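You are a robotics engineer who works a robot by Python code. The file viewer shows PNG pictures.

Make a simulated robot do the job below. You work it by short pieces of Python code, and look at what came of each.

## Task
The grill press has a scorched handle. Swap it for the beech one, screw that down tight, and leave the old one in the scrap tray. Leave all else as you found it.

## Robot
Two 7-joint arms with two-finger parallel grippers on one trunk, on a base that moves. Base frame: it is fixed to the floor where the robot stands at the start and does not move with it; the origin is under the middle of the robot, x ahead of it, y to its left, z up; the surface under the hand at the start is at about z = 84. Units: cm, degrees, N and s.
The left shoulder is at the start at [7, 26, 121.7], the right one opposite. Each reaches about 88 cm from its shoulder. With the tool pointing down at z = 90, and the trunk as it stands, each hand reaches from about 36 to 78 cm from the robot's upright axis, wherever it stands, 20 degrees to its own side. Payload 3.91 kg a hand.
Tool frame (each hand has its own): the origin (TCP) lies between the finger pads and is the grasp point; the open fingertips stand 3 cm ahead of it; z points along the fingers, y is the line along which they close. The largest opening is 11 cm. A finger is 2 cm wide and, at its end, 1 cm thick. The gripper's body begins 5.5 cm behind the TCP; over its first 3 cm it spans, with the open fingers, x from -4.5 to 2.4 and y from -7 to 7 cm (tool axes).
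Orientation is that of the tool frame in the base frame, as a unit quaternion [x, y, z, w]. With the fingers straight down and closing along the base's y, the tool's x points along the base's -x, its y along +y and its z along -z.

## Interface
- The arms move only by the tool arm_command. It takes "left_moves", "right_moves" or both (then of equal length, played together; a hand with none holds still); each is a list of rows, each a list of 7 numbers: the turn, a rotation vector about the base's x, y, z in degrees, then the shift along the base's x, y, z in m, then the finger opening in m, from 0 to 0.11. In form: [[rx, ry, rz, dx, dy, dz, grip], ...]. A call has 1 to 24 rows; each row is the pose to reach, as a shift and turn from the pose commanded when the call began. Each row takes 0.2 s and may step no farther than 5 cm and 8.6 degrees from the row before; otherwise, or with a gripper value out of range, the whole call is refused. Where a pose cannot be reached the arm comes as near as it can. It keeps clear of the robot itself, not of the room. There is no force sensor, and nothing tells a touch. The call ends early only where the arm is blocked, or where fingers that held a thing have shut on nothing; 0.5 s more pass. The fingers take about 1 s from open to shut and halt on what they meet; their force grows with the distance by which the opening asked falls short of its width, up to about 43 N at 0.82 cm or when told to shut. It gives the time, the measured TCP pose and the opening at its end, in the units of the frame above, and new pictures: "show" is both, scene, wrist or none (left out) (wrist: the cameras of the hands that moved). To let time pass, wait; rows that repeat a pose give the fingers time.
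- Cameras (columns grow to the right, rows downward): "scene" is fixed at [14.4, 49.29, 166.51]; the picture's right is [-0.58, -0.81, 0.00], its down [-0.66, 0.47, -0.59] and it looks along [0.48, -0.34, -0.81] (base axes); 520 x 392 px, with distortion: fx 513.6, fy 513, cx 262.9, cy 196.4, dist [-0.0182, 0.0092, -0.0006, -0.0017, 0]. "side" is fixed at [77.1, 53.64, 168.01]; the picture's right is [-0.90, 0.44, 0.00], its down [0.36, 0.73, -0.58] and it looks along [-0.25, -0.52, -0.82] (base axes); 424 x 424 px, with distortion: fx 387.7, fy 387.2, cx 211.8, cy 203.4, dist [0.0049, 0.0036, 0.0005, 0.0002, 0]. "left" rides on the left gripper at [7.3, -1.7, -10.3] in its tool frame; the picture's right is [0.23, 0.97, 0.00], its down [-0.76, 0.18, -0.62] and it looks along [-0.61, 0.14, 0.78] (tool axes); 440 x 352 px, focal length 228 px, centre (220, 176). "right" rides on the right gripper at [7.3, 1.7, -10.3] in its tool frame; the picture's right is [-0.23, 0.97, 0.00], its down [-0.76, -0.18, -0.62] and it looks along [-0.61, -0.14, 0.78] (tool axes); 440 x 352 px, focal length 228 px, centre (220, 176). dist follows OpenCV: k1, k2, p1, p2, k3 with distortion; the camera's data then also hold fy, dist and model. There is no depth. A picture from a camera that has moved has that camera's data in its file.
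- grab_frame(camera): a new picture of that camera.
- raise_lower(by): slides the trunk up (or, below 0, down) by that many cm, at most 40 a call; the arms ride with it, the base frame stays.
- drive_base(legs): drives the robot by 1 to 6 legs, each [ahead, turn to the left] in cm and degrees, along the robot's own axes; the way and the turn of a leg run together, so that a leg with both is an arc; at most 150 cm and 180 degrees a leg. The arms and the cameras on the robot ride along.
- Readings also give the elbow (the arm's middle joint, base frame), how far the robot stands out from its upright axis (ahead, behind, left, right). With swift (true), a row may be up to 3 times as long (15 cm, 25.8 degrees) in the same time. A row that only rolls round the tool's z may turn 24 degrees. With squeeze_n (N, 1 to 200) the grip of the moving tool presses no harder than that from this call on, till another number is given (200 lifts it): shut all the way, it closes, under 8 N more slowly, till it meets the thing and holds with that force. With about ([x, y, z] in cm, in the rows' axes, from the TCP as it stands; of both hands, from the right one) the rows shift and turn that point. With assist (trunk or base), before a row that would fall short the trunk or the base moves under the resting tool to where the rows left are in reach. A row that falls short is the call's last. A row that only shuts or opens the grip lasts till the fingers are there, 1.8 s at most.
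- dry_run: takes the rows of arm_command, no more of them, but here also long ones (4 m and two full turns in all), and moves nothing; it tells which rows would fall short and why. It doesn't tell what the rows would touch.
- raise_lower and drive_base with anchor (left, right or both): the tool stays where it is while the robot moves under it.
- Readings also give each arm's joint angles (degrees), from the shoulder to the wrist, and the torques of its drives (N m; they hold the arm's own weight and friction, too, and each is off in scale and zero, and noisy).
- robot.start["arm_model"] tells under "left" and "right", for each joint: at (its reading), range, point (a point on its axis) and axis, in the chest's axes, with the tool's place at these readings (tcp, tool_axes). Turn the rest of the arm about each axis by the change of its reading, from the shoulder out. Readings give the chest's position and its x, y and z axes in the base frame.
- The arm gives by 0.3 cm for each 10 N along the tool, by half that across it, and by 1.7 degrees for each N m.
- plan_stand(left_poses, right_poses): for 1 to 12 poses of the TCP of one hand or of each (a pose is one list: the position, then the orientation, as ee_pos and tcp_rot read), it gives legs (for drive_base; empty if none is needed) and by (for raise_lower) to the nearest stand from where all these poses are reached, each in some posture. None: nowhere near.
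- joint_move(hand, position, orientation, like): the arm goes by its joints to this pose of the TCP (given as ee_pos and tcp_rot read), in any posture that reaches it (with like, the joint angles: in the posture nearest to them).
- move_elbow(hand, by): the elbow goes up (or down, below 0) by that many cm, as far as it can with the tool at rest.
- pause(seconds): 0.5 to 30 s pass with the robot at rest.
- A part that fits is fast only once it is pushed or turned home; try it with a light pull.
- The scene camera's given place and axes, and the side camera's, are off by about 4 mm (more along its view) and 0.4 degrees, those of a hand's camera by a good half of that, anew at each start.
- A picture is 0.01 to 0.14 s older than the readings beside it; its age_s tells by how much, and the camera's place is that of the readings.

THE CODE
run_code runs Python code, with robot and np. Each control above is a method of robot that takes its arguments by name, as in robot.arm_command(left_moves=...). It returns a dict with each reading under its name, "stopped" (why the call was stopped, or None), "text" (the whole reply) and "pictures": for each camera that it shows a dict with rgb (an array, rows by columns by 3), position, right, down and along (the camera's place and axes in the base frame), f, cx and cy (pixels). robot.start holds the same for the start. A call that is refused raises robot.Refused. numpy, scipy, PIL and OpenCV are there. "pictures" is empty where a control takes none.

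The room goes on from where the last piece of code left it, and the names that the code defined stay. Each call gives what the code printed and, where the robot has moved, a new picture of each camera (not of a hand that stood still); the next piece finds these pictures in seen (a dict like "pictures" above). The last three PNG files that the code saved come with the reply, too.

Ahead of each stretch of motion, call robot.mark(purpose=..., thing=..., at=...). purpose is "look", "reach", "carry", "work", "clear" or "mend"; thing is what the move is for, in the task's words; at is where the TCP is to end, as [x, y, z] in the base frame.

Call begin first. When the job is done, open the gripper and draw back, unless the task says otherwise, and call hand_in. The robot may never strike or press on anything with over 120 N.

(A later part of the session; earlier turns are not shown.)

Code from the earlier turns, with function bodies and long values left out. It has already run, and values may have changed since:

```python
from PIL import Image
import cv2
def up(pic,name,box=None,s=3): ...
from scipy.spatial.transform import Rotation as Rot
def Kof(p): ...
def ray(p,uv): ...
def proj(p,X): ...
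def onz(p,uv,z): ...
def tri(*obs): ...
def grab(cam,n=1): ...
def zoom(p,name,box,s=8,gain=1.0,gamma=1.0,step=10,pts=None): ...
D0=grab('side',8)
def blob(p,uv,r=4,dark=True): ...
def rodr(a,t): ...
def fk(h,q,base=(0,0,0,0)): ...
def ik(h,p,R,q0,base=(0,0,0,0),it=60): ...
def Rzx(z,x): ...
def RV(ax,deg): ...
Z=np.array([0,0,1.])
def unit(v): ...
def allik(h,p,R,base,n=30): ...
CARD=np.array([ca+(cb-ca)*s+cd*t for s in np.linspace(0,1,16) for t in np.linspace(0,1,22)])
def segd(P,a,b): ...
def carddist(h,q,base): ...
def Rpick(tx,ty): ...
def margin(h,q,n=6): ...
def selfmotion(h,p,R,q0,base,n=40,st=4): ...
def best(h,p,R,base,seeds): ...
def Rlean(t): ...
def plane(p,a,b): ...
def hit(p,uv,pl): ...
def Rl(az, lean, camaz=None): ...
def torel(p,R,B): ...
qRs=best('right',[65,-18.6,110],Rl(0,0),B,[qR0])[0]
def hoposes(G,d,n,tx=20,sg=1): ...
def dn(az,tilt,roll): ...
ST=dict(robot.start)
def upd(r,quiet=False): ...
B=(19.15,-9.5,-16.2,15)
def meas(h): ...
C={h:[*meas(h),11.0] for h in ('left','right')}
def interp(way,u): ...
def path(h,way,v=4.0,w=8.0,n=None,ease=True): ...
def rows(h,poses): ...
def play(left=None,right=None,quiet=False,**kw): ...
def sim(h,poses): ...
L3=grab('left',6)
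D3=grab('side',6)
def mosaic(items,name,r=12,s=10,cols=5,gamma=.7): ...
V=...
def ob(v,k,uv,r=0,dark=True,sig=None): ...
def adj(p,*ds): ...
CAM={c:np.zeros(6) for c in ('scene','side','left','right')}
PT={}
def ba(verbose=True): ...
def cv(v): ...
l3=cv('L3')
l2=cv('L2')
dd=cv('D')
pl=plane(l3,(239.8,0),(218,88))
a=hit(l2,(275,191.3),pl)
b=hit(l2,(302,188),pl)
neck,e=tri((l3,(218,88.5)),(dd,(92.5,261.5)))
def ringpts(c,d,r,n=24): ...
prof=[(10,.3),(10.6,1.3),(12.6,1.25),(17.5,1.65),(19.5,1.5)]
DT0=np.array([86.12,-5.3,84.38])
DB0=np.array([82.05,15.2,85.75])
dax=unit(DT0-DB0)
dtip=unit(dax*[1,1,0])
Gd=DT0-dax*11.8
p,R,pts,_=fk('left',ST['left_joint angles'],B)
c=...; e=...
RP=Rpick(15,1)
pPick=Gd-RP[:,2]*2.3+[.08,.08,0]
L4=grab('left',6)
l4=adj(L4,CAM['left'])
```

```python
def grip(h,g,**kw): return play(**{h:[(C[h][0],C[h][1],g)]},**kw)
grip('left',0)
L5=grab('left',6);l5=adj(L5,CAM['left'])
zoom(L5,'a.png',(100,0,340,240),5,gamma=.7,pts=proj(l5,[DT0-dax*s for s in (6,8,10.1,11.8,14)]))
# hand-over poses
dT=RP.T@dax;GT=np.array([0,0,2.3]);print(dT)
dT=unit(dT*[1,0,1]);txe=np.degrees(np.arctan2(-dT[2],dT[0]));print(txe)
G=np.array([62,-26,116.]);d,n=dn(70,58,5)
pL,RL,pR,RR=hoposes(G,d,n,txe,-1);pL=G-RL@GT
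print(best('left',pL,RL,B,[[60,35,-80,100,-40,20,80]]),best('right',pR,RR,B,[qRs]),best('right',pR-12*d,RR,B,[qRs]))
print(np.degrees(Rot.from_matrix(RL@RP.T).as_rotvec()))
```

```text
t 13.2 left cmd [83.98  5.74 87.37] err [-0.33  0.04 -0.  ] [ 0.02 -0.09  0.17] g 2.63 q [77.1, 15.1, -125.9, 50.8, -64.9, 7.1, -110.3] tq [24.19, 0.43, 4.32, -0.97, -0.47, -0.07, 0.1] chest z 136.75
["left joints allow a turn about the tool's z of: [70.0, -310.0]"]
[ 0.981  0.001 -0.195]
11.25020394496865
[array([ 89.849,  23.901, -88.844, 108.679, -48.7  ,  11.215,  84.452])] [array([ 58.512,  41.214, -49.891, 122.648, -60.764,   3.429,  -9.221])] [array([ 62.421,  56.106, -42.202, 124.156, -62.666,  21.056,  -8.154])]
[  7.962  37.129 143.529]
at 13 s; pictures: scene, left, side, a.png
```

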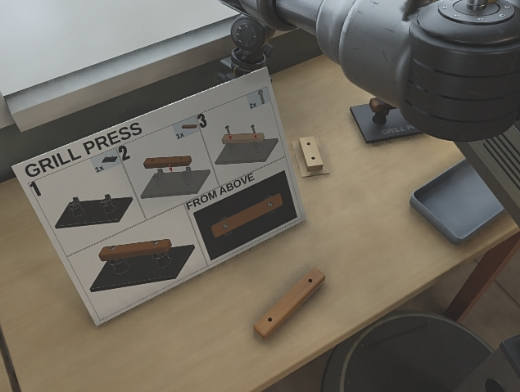

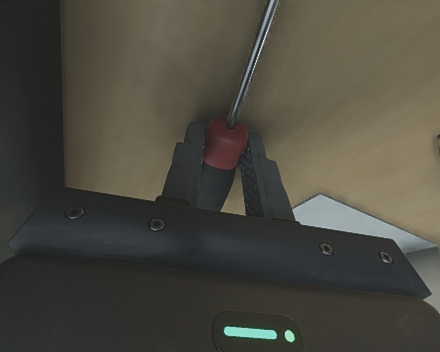

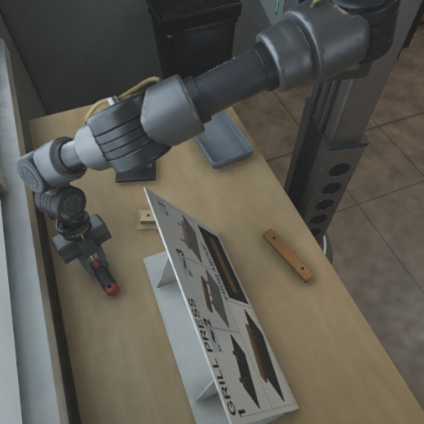

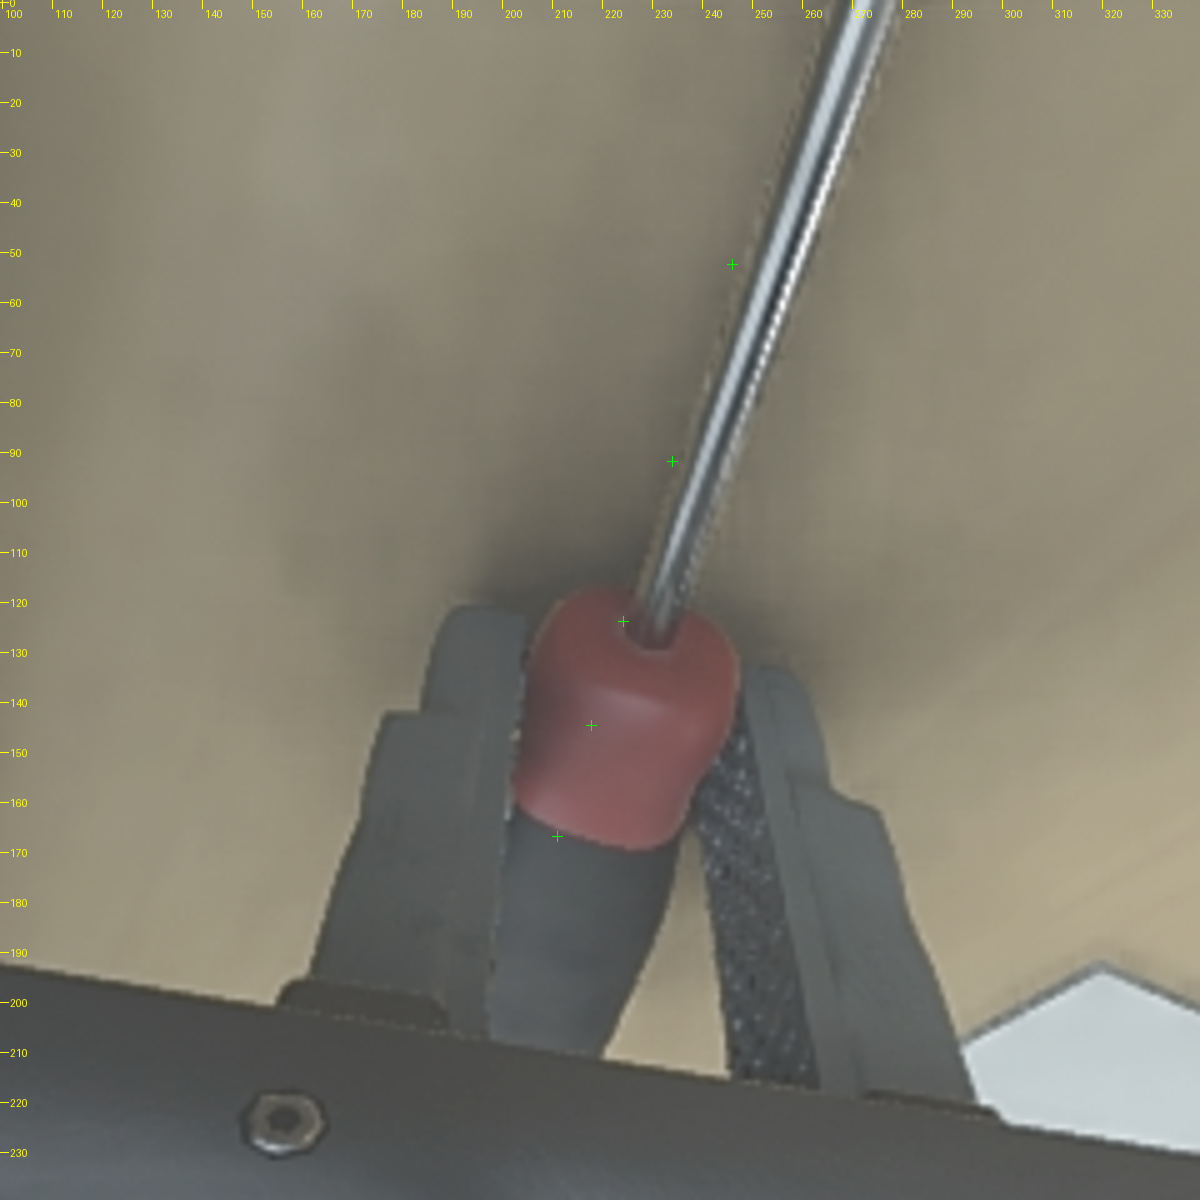

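```python
def slerp(Ra,Rb,t): return Rot.from_rotvec(Rot.from_matrix(Rb@Ra.T).as_rotvec()*t).as_matrix()@Ra
wayUp=[(pPick+[0,-.7,3.5],RP,0,2),([82,-1,97],RP,0,3.5),([73,-15,109],slerp(RP,RL,.3),0),(pL,RL,0)]
ps=path('left',wayUp,w=8.4)
sim('left',ps)
cl=[(segd(CARD,p+R@(GT+dT*11.8),p+R@(GT-dT*9.2)),(p+R@(GT+dT*11.8))[0]) for p,R,g in ps]
print(np.min(cl,0),np.max(cl,0))
assert np.min(cl,0)[0]>8 and np.max(cl,0)[1]<88
robot.mark(purpose='carry',thing='screwdriver',at=pL.tolist())
play(left=ps)
L6=grab('left',6)
zoom(np.hstack([L5['rgb'][:240,140:320],L6['rgb'][:240,140:320]]),'a.png',(0,0,360,240),4,gamma=.7)
```

```text
sim left 23 maxerr 0.0 margin 0 card 11 [ 76.  21. -67. 107. -70.   6.  79.]
every row is in reach
[11.804 65.423] [28.554 86.213]
STOPPED time: 15.0
left_ee_pos: [78.09, -6.49, 101.84]
left_tcp_rot: [0.845, -0.513, -0.141, -0.059]
left_grip_width: 0.03
left_joint angles: [94.4, 6.0, -126.4, 66.2, -75.4, 24.7, -78.8]
left_joint torques: [24.82, 1.1, 5.02, -0.99, -0.84, 0.1, 0.09]
left_elbow: [69.74, 4.38, 137.81]
right_ee_pos: [46.31, -54.59, 124.19]
right_tcp_rot: [0.141, 0.99, 0.001, 0.001]
right_grip_width: 11.0
right_joint angles: [-30.4, 132.9, 36.6, 132.8, -62.6, 24.3, 163.4]
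right_joint torques: [12.53, 9.17, 6.24, -3.77, -0.03, -0.17, -0.21]
right_elbow: [26.13, -65.97, 158.95]
left joints allow a turn about the tool's z of: [100.0, -250.0]
trunk travel left (down, up): [-87.6, 6.4]
robot x, y, heading: [19.07, -9.54, -15.9]
stands out: [67.4, 28.4, 35.6, 60.6]
chest position: [18.85, -9.51, 136.6]
chest axes: [[0.9604, -0.2788, 0.0], [0.2788, 0.9604, 0.0012], [-0.0004, -0.0012, 1.0]]
stopped in row 7 (left hand): the held thing left the tool; the commanded pose is now the measured one
Traceback (most recent call last):
  File "code23", line 10, in <module>
    play(left=ps)
    ~~~~^^^^^^^^^
  File "code15", line 31, in play
    if r['stopped']: print('STOPPED',r['text']);raise RuntimeError('stopped')
                                                ^^^^^^^^^^^^^^^^^^^^^^^^^^^^^
RuntimeError: stopped
at 15 s; pictures: scene, left, side
```

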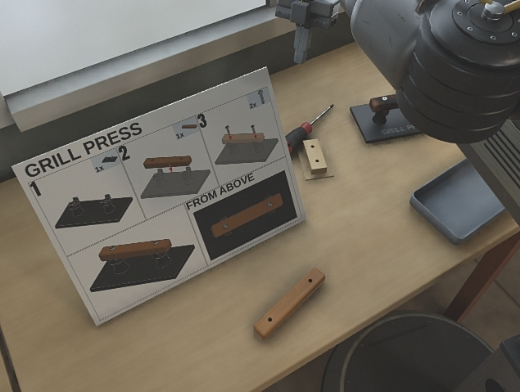

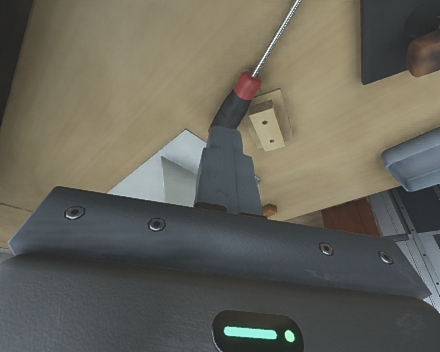

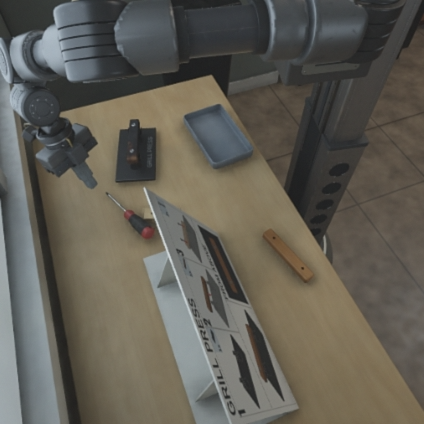

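```python
C['left']=[*meas('left'),0.0]
L6=grab('left',6);D6=grab('side',6);S6=grab('scene',6)
print(np.abs(L6['rgb'].astype(int)-seen['left']['rgb']).mean())
l6=adj(L6,CAM['left'])
zoom(L6,'a.png',(140,0,340,180),6,gamma=.7,pts=proj(l6,[PT['b1'],PT['b2'],PT['cf']]))
zoom(S6,'b.png',(265,90,355,190),11,gamma=.7,pts=proj(cv('S'),[PT['b1'],PT['b2']]))
zoom(D6,'c.png',(90,175,180,265),12,gamma=.7,pts=proj(cv('D'),[PT['b1'],PT['cf']]))
```

```text
1.8957881370523415
at 15 s; pictures: a.png, b.png, c.png
```

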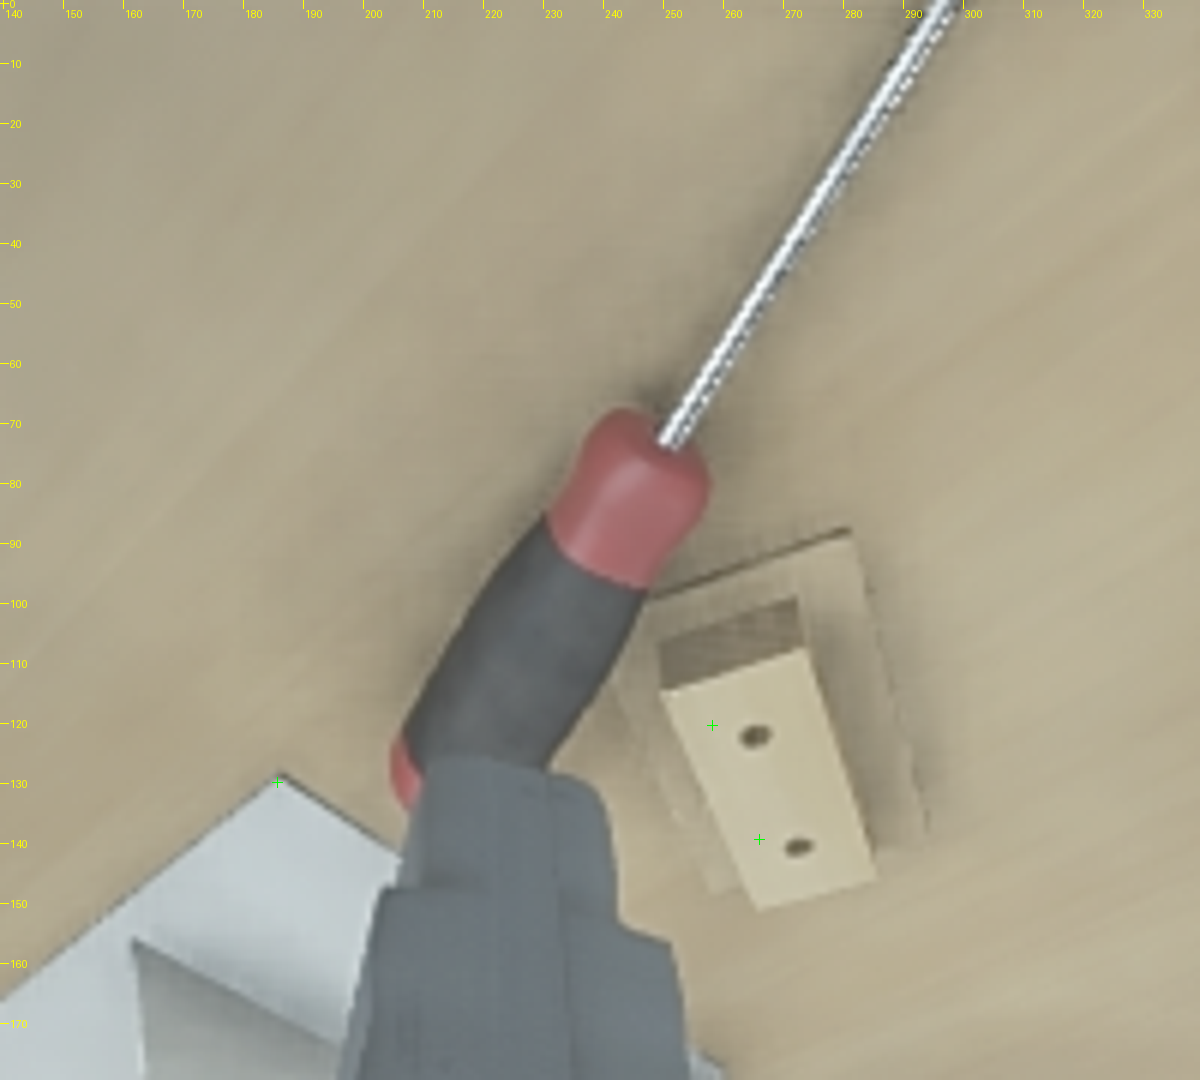

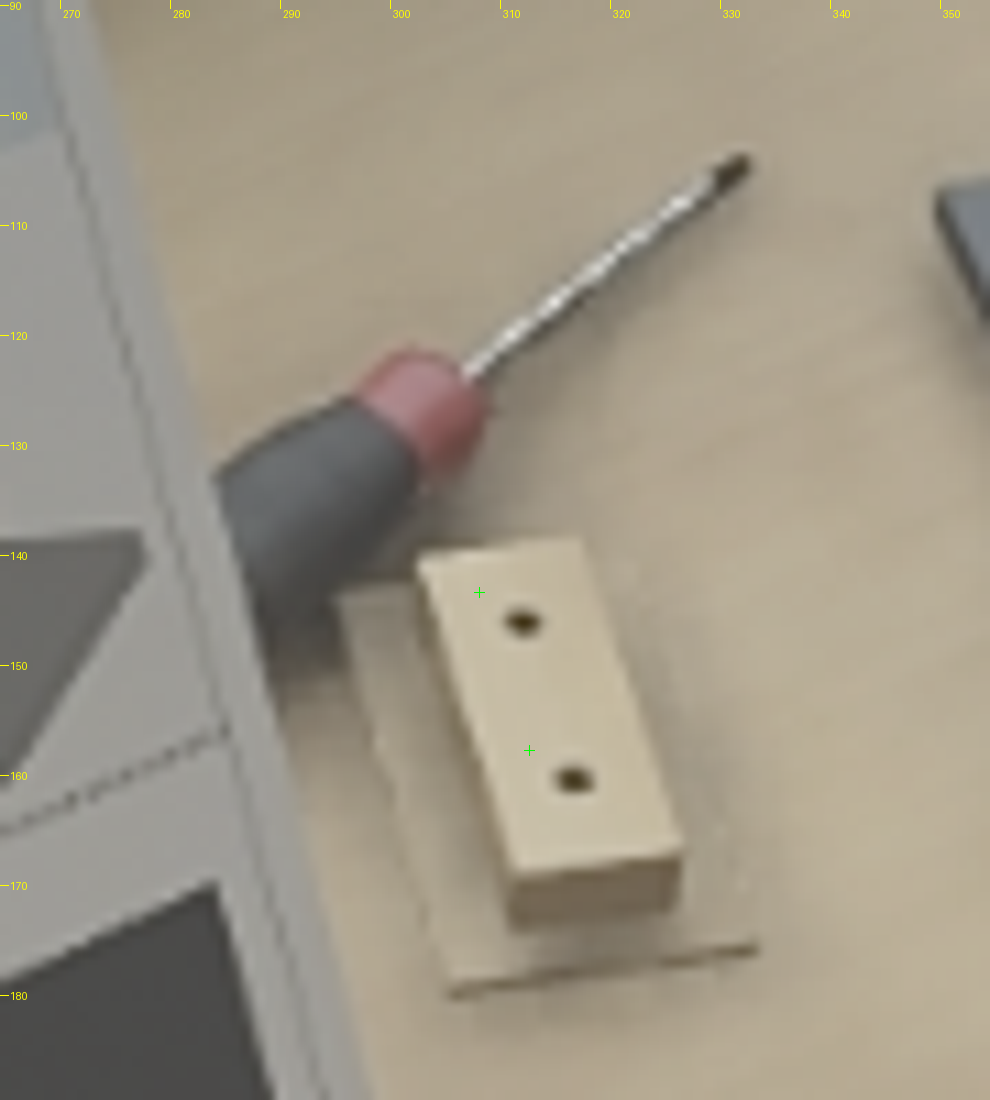

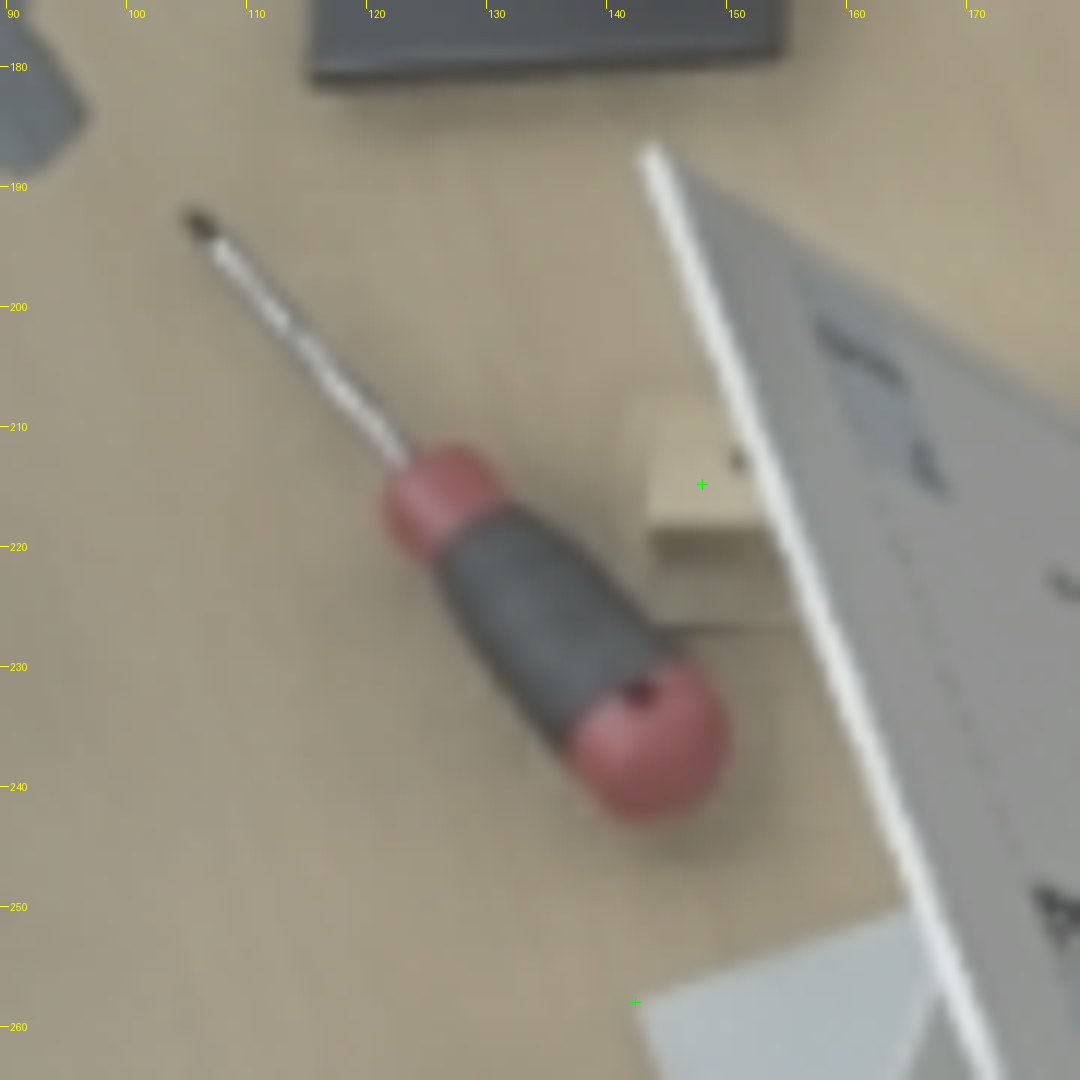

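```python
s6=cv('S');d6=cv('D')
tip,e=tri((s6,(332.6,104)),(d6,(105,192)));print(tip,e)
neck,e=tri((s6,(305.5,124.5)),(d6,(124,214)),(l6,(250.6,72.5)));print(neck,e)
pl=plane(l6,(297.3,0),(250.6,72.5));a=hit(s6,(332.6,104),pl);b=hit(s6,(307,123.3),pl);print(a,b,unit(a-b))
print('hole',onz(d6,(142.7,232.2),87.05))
def section(p,c,d,half=2.2,n=440):
    u=unit(np.cross(d,Z));w=np.cross(u,d);g=np.linspace(-half,half,n);A,Bm=np.meshgrid(g,-g)
    uv=proj(p,c+A.reshape(-1,1)*u+Bm.reshape(-1,1)*w).reshape(n,n,2).astype(np.float32)
    im=cv2.remap(p['rgb'],uv[...,0],uv[...,1],cv2.INTER_CUBIC);im=((im/255.)**.6*255).astype(np.uint8)
    cv2.circle(im,(n//2,n//2),int(1.3/half*n/2),(0,255,0),1);return im
d2=unit(a-b)
Image.fromarray(np.vstack([np.hstack([section(l3,DT0-dax*s,dax),section(l4,DT0-dax*s,dax),section(l6,a-d2*s,d2)]) for s in (10.8,12.8)])).save('a.png')
zoom(L4,'b.png',(175,100,265,215),10,gamma=.6)
```

```text
[ 75.342 -14.742  84.091] [[-0.03, 0.05], [-0.01, -0.05]]
[73.098 -4.963 85.104] [[0.07, 0.05], [-0.01, -0.04], [-0.19, 0.02]]
[ 75.24  -14.648  84.241] [73.21  -5.457 85.108] [ 0.215 -0.972 -0.092]
hole [70.835  3.483 87.05 ]
at 15 s; pictures: a.png, b.png
```

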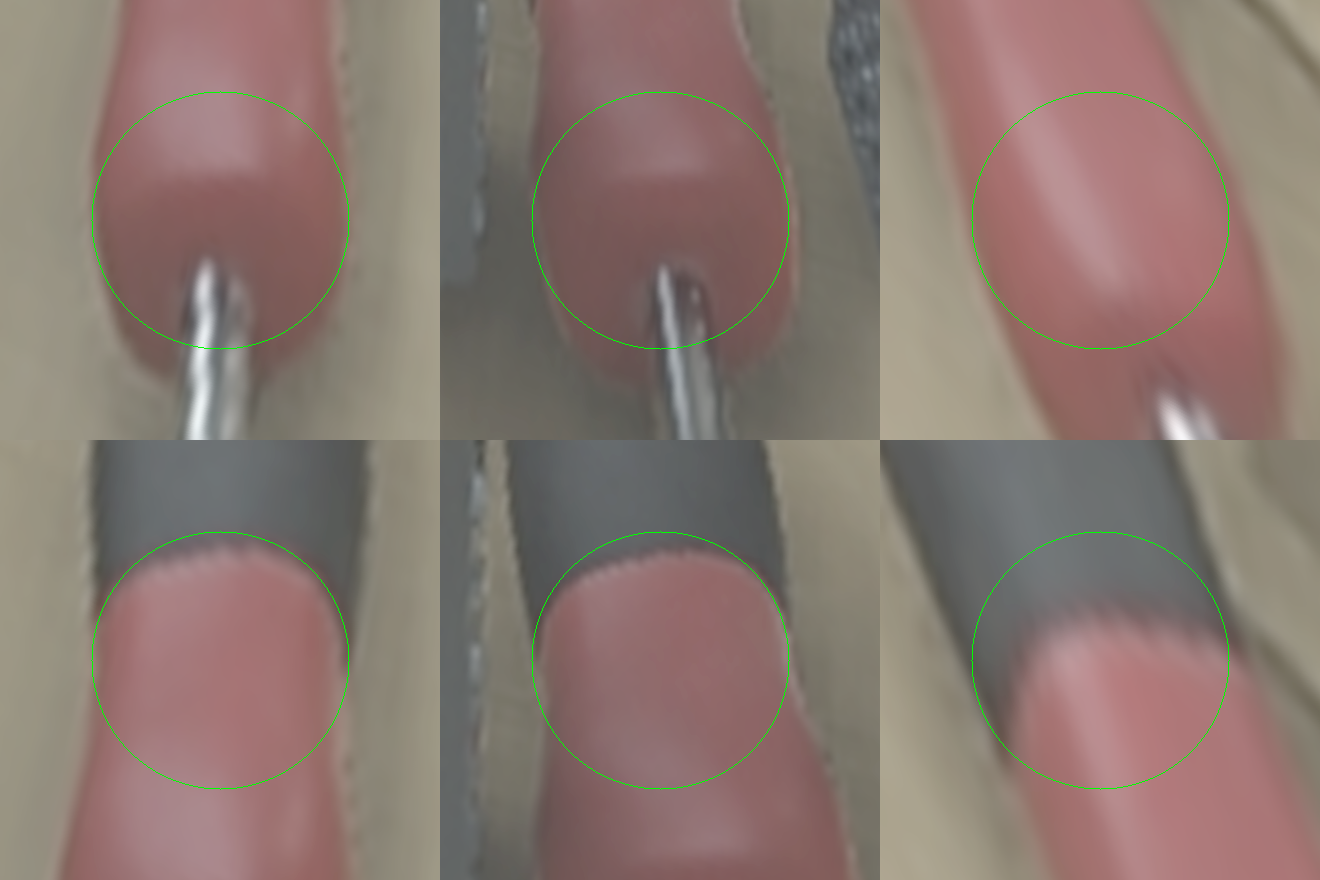

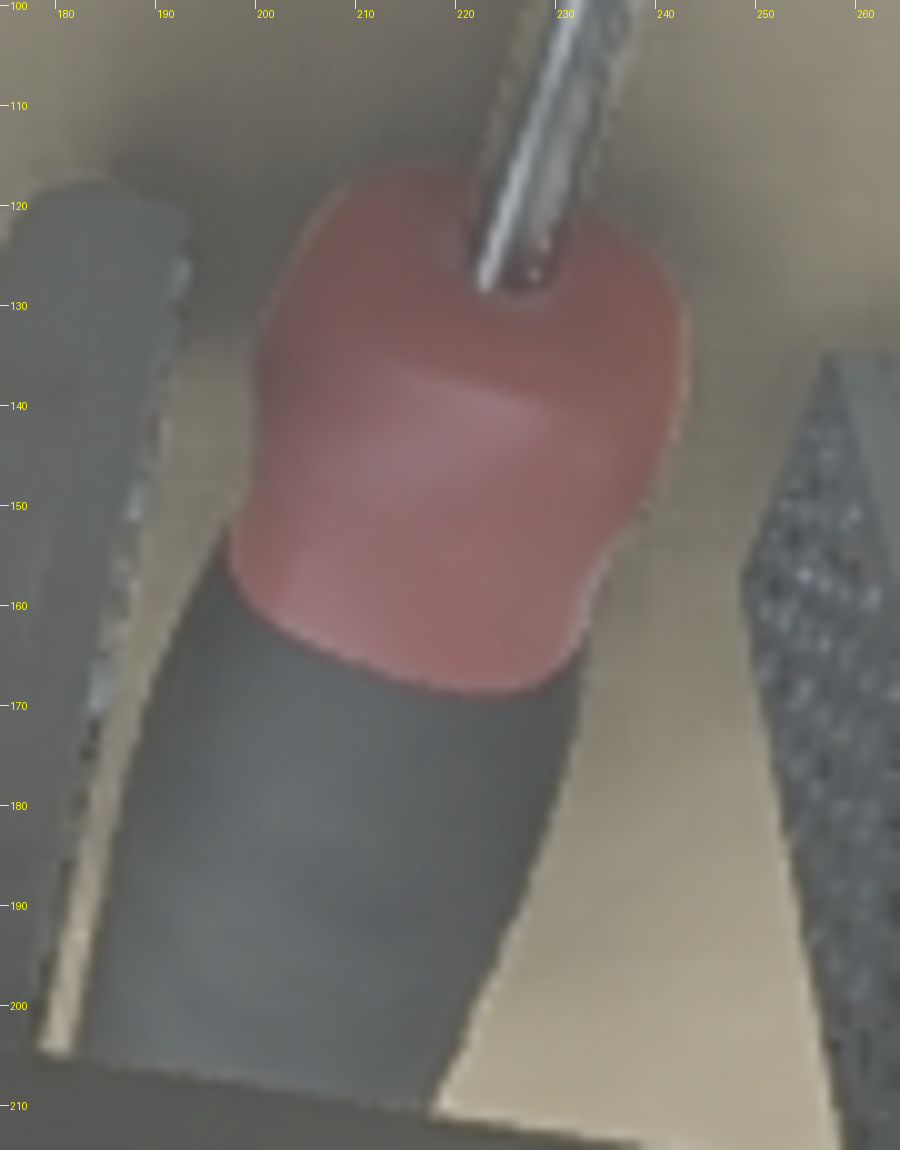

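```python
V['L6']=(L6,'left');V['S6']=(S6,'scene');V['D6']=(D6,'side');V['L4']=(L4,'left')
for a_ in [('L6','cf',(186.3,128.5)),('L4','cf',(319.7,192.5)),('L6','c1',(265.4,122),5),('L6','c2',(272.7,140.7),5),('S6','c1',(312,146),4),('S6','c2',(316.6,160.4),4),('S6','nk',(305.5,124.5),0,0,1),('D6','nk',(124,214),0,0,1),('L6','nk',(250.6,72.5))]: ob(*a_)
ba(False);print(PT['c1'],PT['c2'],PT['nk'],PT['cf'])
l6=cv('L6');s6=cv('S6')
pl=plane(l6,(297.3,0),(250.6,72.5));a=hit(s6,(332.6,104),pl);b=hit(s6,(307,123.3),pl);print(a,b)
DT1=a;dax1=unit(a-b);dax1=unit([dax1[0],dax1[1],-.08]);dtip0=dtip.copy();dtip=unit(dax1*[1,1,0]);ds=np.cross(Z,dtip)
for nm,q in [('top far-left',onz(l6,(249.3,114.7),86.1)),('top far-right',onz(l6,(273.5,107.5),86.1)),('base',onz(s6,(295,143.7),84.25)),('base r',onz(l6,(281.3,88.5),84.25))]:
    print(nm,q,'s',-(q-DT1)@dtip-10.1,'side',(q-DT1)@ds)
G1=DT1-dax1*15.1;print(G1)
for tx,ty in [(15,0),(10,0),(6,0),(10,-4)]:
    R=Rpick(tx,ty);pp=G1-R[:,2]*1.95
    q,e=ik('left',pp,R,ST['left_joint angles'],B);c=selfmotion('left',pp,R,q,B);qb=max(c,key=lambda q:margin('left',q))
    low=[round(min((pp+R@[x,y,3])[2] for x in(-1,1)),2) for y in(-2.9,2.9)]
    print(tx,ty,q.round(),carddist('left',q,B),qb.round(),carddist('left',qb,B),low,R[:,1])
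    print([ (round(k[2]),round(k[4]),round(carddist('left',k,B),1)) for k in sorted(c,key=lambda k:k[2])[::2]])
```

```text
cost 7.86564524436164
[66.739 -1.581 86.041] [63.123  0.104 86.051] [73.112 -4.913 85.186] [73.225  8.401 84.091]
[ 75.263 -14.679  84.238] [73.231 -5.485 85.105]
top far-left [69.362 -1.077 86.1  ] s 4.454475964233399 side -2.8265357524450647
top far-right [67.925 -3.903 86.1  ] s 2.0052385414330676 side -4.839251717847942
base [70.59  -0.167 84.25 ] s 5.078089172177334 side -1.4318645547273419
base r [68.184 -5.588 84.25 ] s 0.30346487133594735 side -4.950340131491635
[72.015  0.018 85.447]
15 0 [  81.   13. -130.   81.  -62.   -0.  -81.] 9.896276794219037 [  80.   14. -128.   81.  -64.   -1.  -82.] 9.568446109041314 [np.float64(84.17), np.float64(84.17)] [-0.976 -0.216 -0.   ]
[(-145, -49, np.float64(11.7)), (-141, -53, np.float64(11.1)), (-136, -57, np.float64(10.5)), (-130, -62, np.float64(9.9)), (-125, -66, np.float64(9.2)), (-120, -70, np.float64(8.5)), (-115, -74, np.float64(7.8)), (-109, -77, np.float64(7.1)), (-104, -81, np.float64(6.3))]
10 0 [  82.   18. -129.   85.  -58.   -4.  -82.] 8.364811771656221 [  79.   19. -124.   85.  -62.   -6.  -84.] 7.736628777733722 [np.float64(84.24), np.float64(84.24)] [-0.976 -0.216  0.   ]
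[(-147, -43, np.float64(10.3)), (-142, -47, np.float64(9.8)), (-137, -52, np.float64(9.3)), (-132, -56, np.float64(8.7)), (-126, -60, np.float64(8.1)), (-121, -64, np.float64(7.4)), (-116, -68, np.float64(6.7)), (-110, -72, np.float64(6.1)), (-105, -75, np.float64(5.4)), (-99, -79, np.float64(4.6)), (-94, -82, np.float64(3.9)), (-91, -84, np.float64(3.6)), (-91, -84, np.float64(3.6)), (-91, -84, np.float64(3.6)), (-91, -84, np.float64(3.6)), (-91, -84, np.float64(3.6)), (-91, -84, np.float64(3.6)), (-91, -84, np.float64(3.6)), (-91, -84, np.float64(3.6)), (-91, -84, np.float64(3.6)), (-91, -84, np.float64(3.6)), (-91, -84, np.float64(3.6)), (-91, -84, np.float64(3.6)), (-91, -84, np.float64(3.6))]
6 0 [  81.   21. -128.   88.  -55.   -6.  -83.] 7.1053210560911895 [  79.   22. -123.   88.  -59.   -8.  -85.] 6.511809028285352 [np.float64(84.3), np.float64(84.3)] [-0.976 -0.216  0.   ]
[(-146, -39, np.float64(9.0)), (-141, -44, np.float64(8.5)), (-136, -48, np.float64(8.0)), (-131, -53, np.float64(7.4)), (-125, -57, np.float64(6.8)), (-120, -61, np.float64(6.2)), (-114, -65, np.float64(5.6)), (-109, -68, np.float64(4.9)), (-103, -72, np.float64(4.3)), (-98, -76, np.float64(3.6)), (-92, -79, np.float64(3.0)), (-86, -82, np.float64(2.3))]
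10 -4 [  81.   18. -129.   82.  -58.    2.  -85.] 8.437790176711896 [  79.   19. -123.   82.  -62.   -1.  -88.] 7.8478453495100045 [np.float64(84.04), np.float64(84.44)] [-0.974 -0.215  0.07 ]
[(-146, -42, np.float64(10.3)), (-141, -47, np.float64(9.8)), (-136, -51, np.float64(9.3)), (-131, -56, np.float64(8.7)), (-126, -60, np.float64(8.1)), (-121, -64, np.float64(7.5)), (-115, -68, np.float64(6.9)), (-110, -72, np.float64(6.3)), (-104, -75, np.float64(5.6)), (-99, -79, np.float64(4.9)), (-93, -82, np.float64(4.2)), (-90, -84, np.float64(3.8)), (-90, -84, np.float64(3.8)), (-90, -84, np.float64(3.8)), (-90, -84, np.float64(3.8)), (-90, -84, np.float64(3.8)), (-90, -84, np.float64(3.8)), (-90, -84, np.float64(3.8)), (-90, -84, np.float64(3.8)), (-90, -84, np.float64(3.8)), (-90, -84, np.float64(3.8)), (-90, -84, np.float64(3.8)), (-90, -84, np.float64(3.8)), (-90, -84, np.float64(3.8))]
at 15 s; pictures: none, as the robot has not moved
```

```python
G1=DT1-dax1*16.4;RP1=Rpick(17,0);p1=G1-RP1[:,2]*2.03
print(G1,[round(min((p1+RP1@[x,y,3])[2] for x in(-1,1)),2) for y in(-2.9,2.9)])
robot.mark(purpose='mend',thing='screwdriver',at=p1.tolist())
play(left=path('left',[(p1-RP1[:,2]*4.5,RP1,4.3)],v=3))
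print(carddist('left',ST['left_joint angles'],B))
L7=grab('left',6);l7=adj(L7,CAM['left'])
fp=[p1+RP1@[x,y,z] for x in(-1,1) for y in(-3.1,-2.1,2.1,3.1) for z in (3,)]
zoom(L7,'a.png',(130,20,330,220),6,gamma=.7,pts=proj(l7,fp+[DT1-dax1*s for s in (6,8,10.1,16.4,21)]+[PT['c1']]))
```

```text
[71.735  1.284 85.551] [np.float64(84.33), np.float64(84.33)]
t 17.0 left cmd [72.15 -0.58 91.8 ] err [ 0.    0.05 -0.06] [ 0.12 -0.13 -0.  ] g 4.3 q [86.3, 13.3, -129.4, 85.5, -66.5, 2.8, -78.2] tq [23.35, 1.29, 5.62, 0.66, -0.74, 0.18, 0.01] chest z 136.57
["left joints allow a turn about the tool's z of: [100.0, -250.0]"]
12.574206727951308
at 17 s; pictures: scene, left, side, a.png
```

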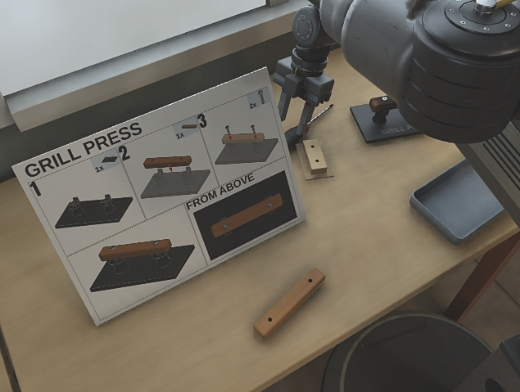

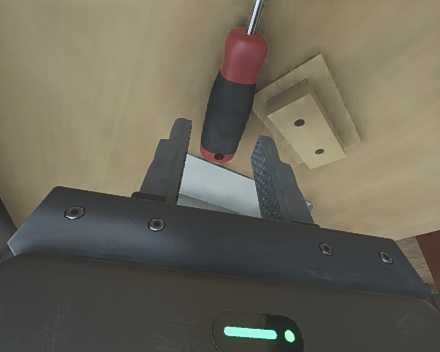

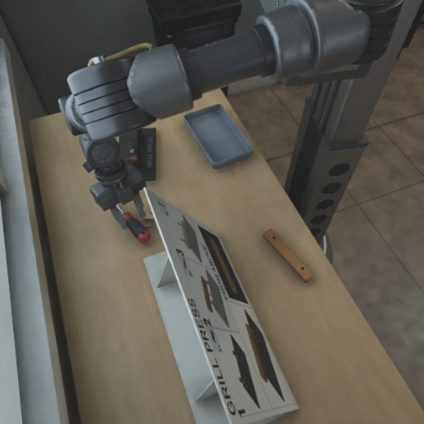

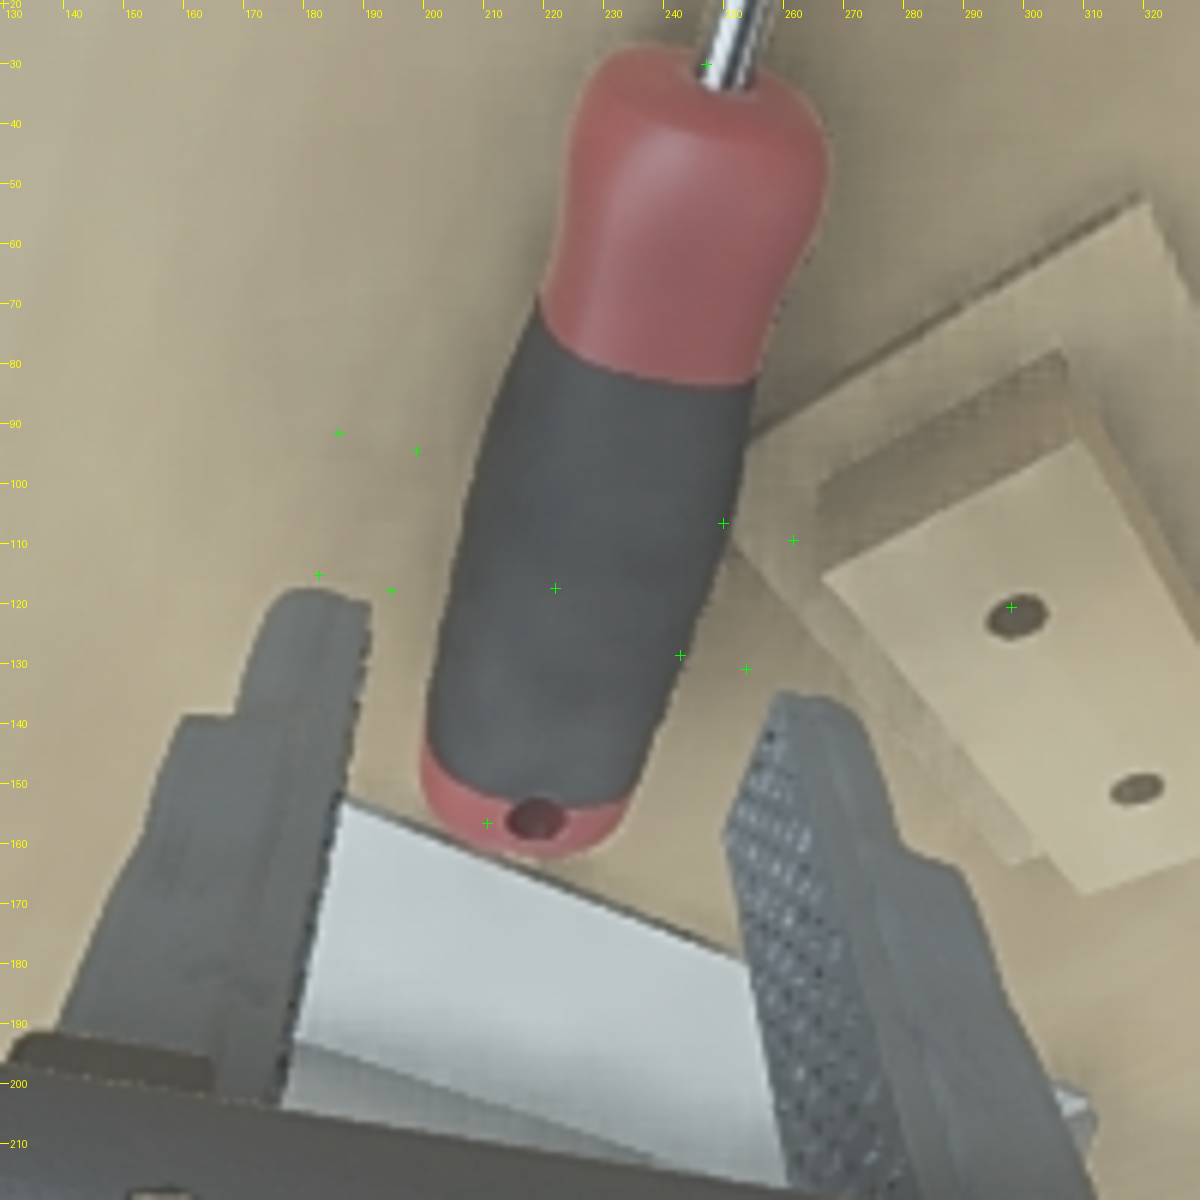

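```python
V['L7']=(L7,'left');ob('L7','c1',(299,122),8);ob('L7','c2',(319,151),7);ob('L7','nk',(250.5,33));ba(False);l7=cv('L7')
print(PT['c1'],PT['c2'],PT['nk'],CAM['left'])
cen=[(onz(l7,a_,85.5)+onz(l7,b_,85.5))/2 for a_,b_ in [((206.5,105),(248.5,116)),((202,128),(240.5,137))]]
print([RP1.T@(c-p1) for c in cen],np.linalg.norm(onz(l7,(206.5,105),85.5)-onz(l7,(248.5,116),85.5)))
sh=np.mean([(RP1.T@(c-p1))[1] for c in cen]);p1b=p1+RP1[:,1]*sh*.8
print(sh,'corner in tool',RP1.T@(onz(l7,(266.5,115.5),86.05)-p1b))
print('base plate top',tri((l7,(320.5,53.5)),(cv('L6'),(281.3,88.5))),tri((l7,(298.5,163.5)),(cv('S6'),(305,179.3))))
play(left=path('left',[(p1b,RP1,4.0)],v=1.5))
print(carddist('left',ST['left_joint angles'],B))
L8=grab('left',6);zoom(L8,'a.png',(130,20,330,220),6,gamma=.7)
```

```text
cost 9.313888284681155
[66.707 -1.562 86.054] [63.077  0.116 86.07 ] [73.002 -4.88  85.143] [-0.054 -0.015 -0.252 -0.087  0.07  -0.103]
[array([0.808, 0.179, 1.837]), array([-1.48 ,  0.238,  2.536])] 3.347260142513037
0.20826881680071105 corner in tool [1.407 2.788 1.079]
base plate top (array([68.103, -5.541, 84.188]), [[0.22, -0.14], [-0.11, 0.04]]) (array([61.667,  4.076, 84.219]), [[-0.59, 0.09], [0.33, 0.03]])
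t 18.5 left cmd [71.7   0.67 87.49] err [0.03 0.03 0.08] [ 0.11 -0.    0.27] g 4.04 q [79.6, 14.8, -126.1, 80.5, -67.3, -2.1, -82.7] tq [20.75, 0.26, 5.41, 0.74, -0.48, 0.1, 0.07] chest z 136.6
["left joints allow a turn about the tool's z of: [100.0, -260.0]"]
9.250752689477357
at 18 s; pictures: scene, left, side, a.png
```

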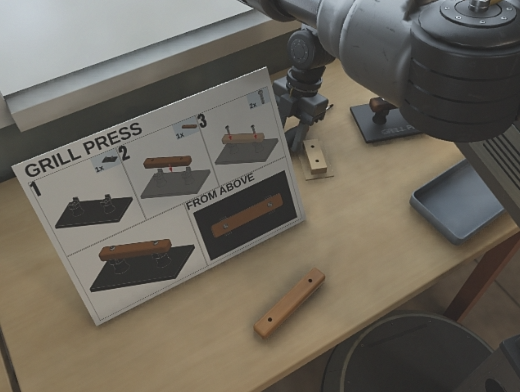

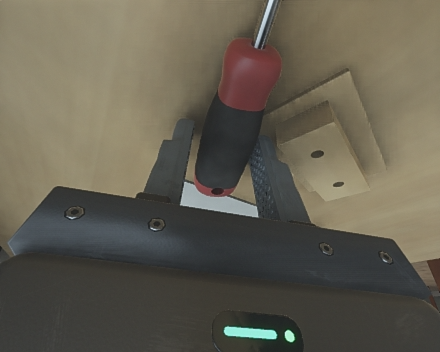

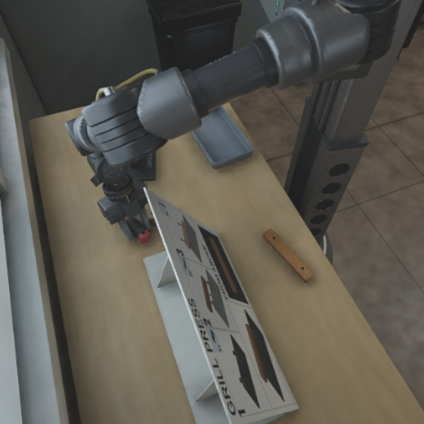

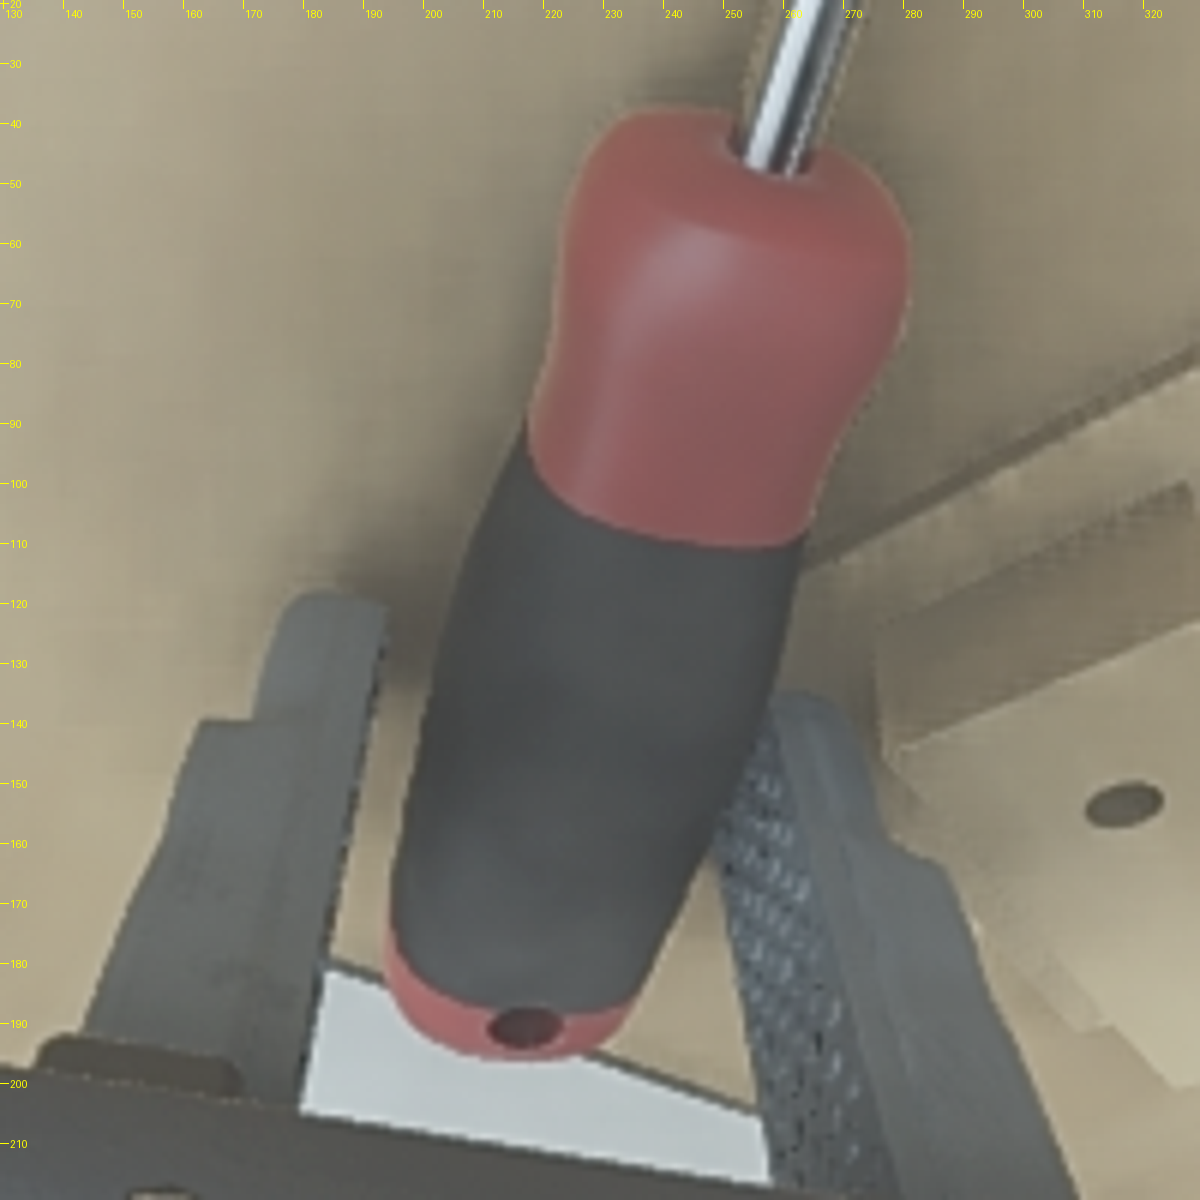

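```python
grip('left',0,squeeze_n=28)
L9=grab('left',6)
play(left=path('left',[(p1b+[0.3,-.3,2],None,0)],v=.7))
L10=grab('left',6)
zoom(np.hstack([L9['rgb'][:220,160:310],L10['rgb'][:220,160:310]]),'a.png',(0,0,300,220),5,gamma=.7)
```

```text
t 19.4 left cmd [71.7   0.67 87.49] err [ 0.03 -0.01  0.06] [0.01 0.1  0.04] g 3.23 q [79.6, 14.9, -126.1, 80.5, -67.2, -2.0, -82.8] tq [20.51, 1.35, 5.21, 1.63, -0.55, 0.14, 0.02] chest z 136.6
["left joints allow a turn about the tool's z of: [100.0, -260.0]"]
t 20.6 left cmd [72.    0.37 89.49] err [ 0.23  0.1  -0.  ] [0.08 0.19 0.05] g 3.2 q [81.7, 15.4, -125.3, 82.5, -68.9, -1.0, -82.1] tq [23.52, 0.77, 6.25, 1.34, -0.89, 0.1, 0.16] chest z 136.6
["left joints allow a turn about the tool's z of: [100.0, -260.0]"]
at 21 s; pictures: scene, left, side, a.png
```

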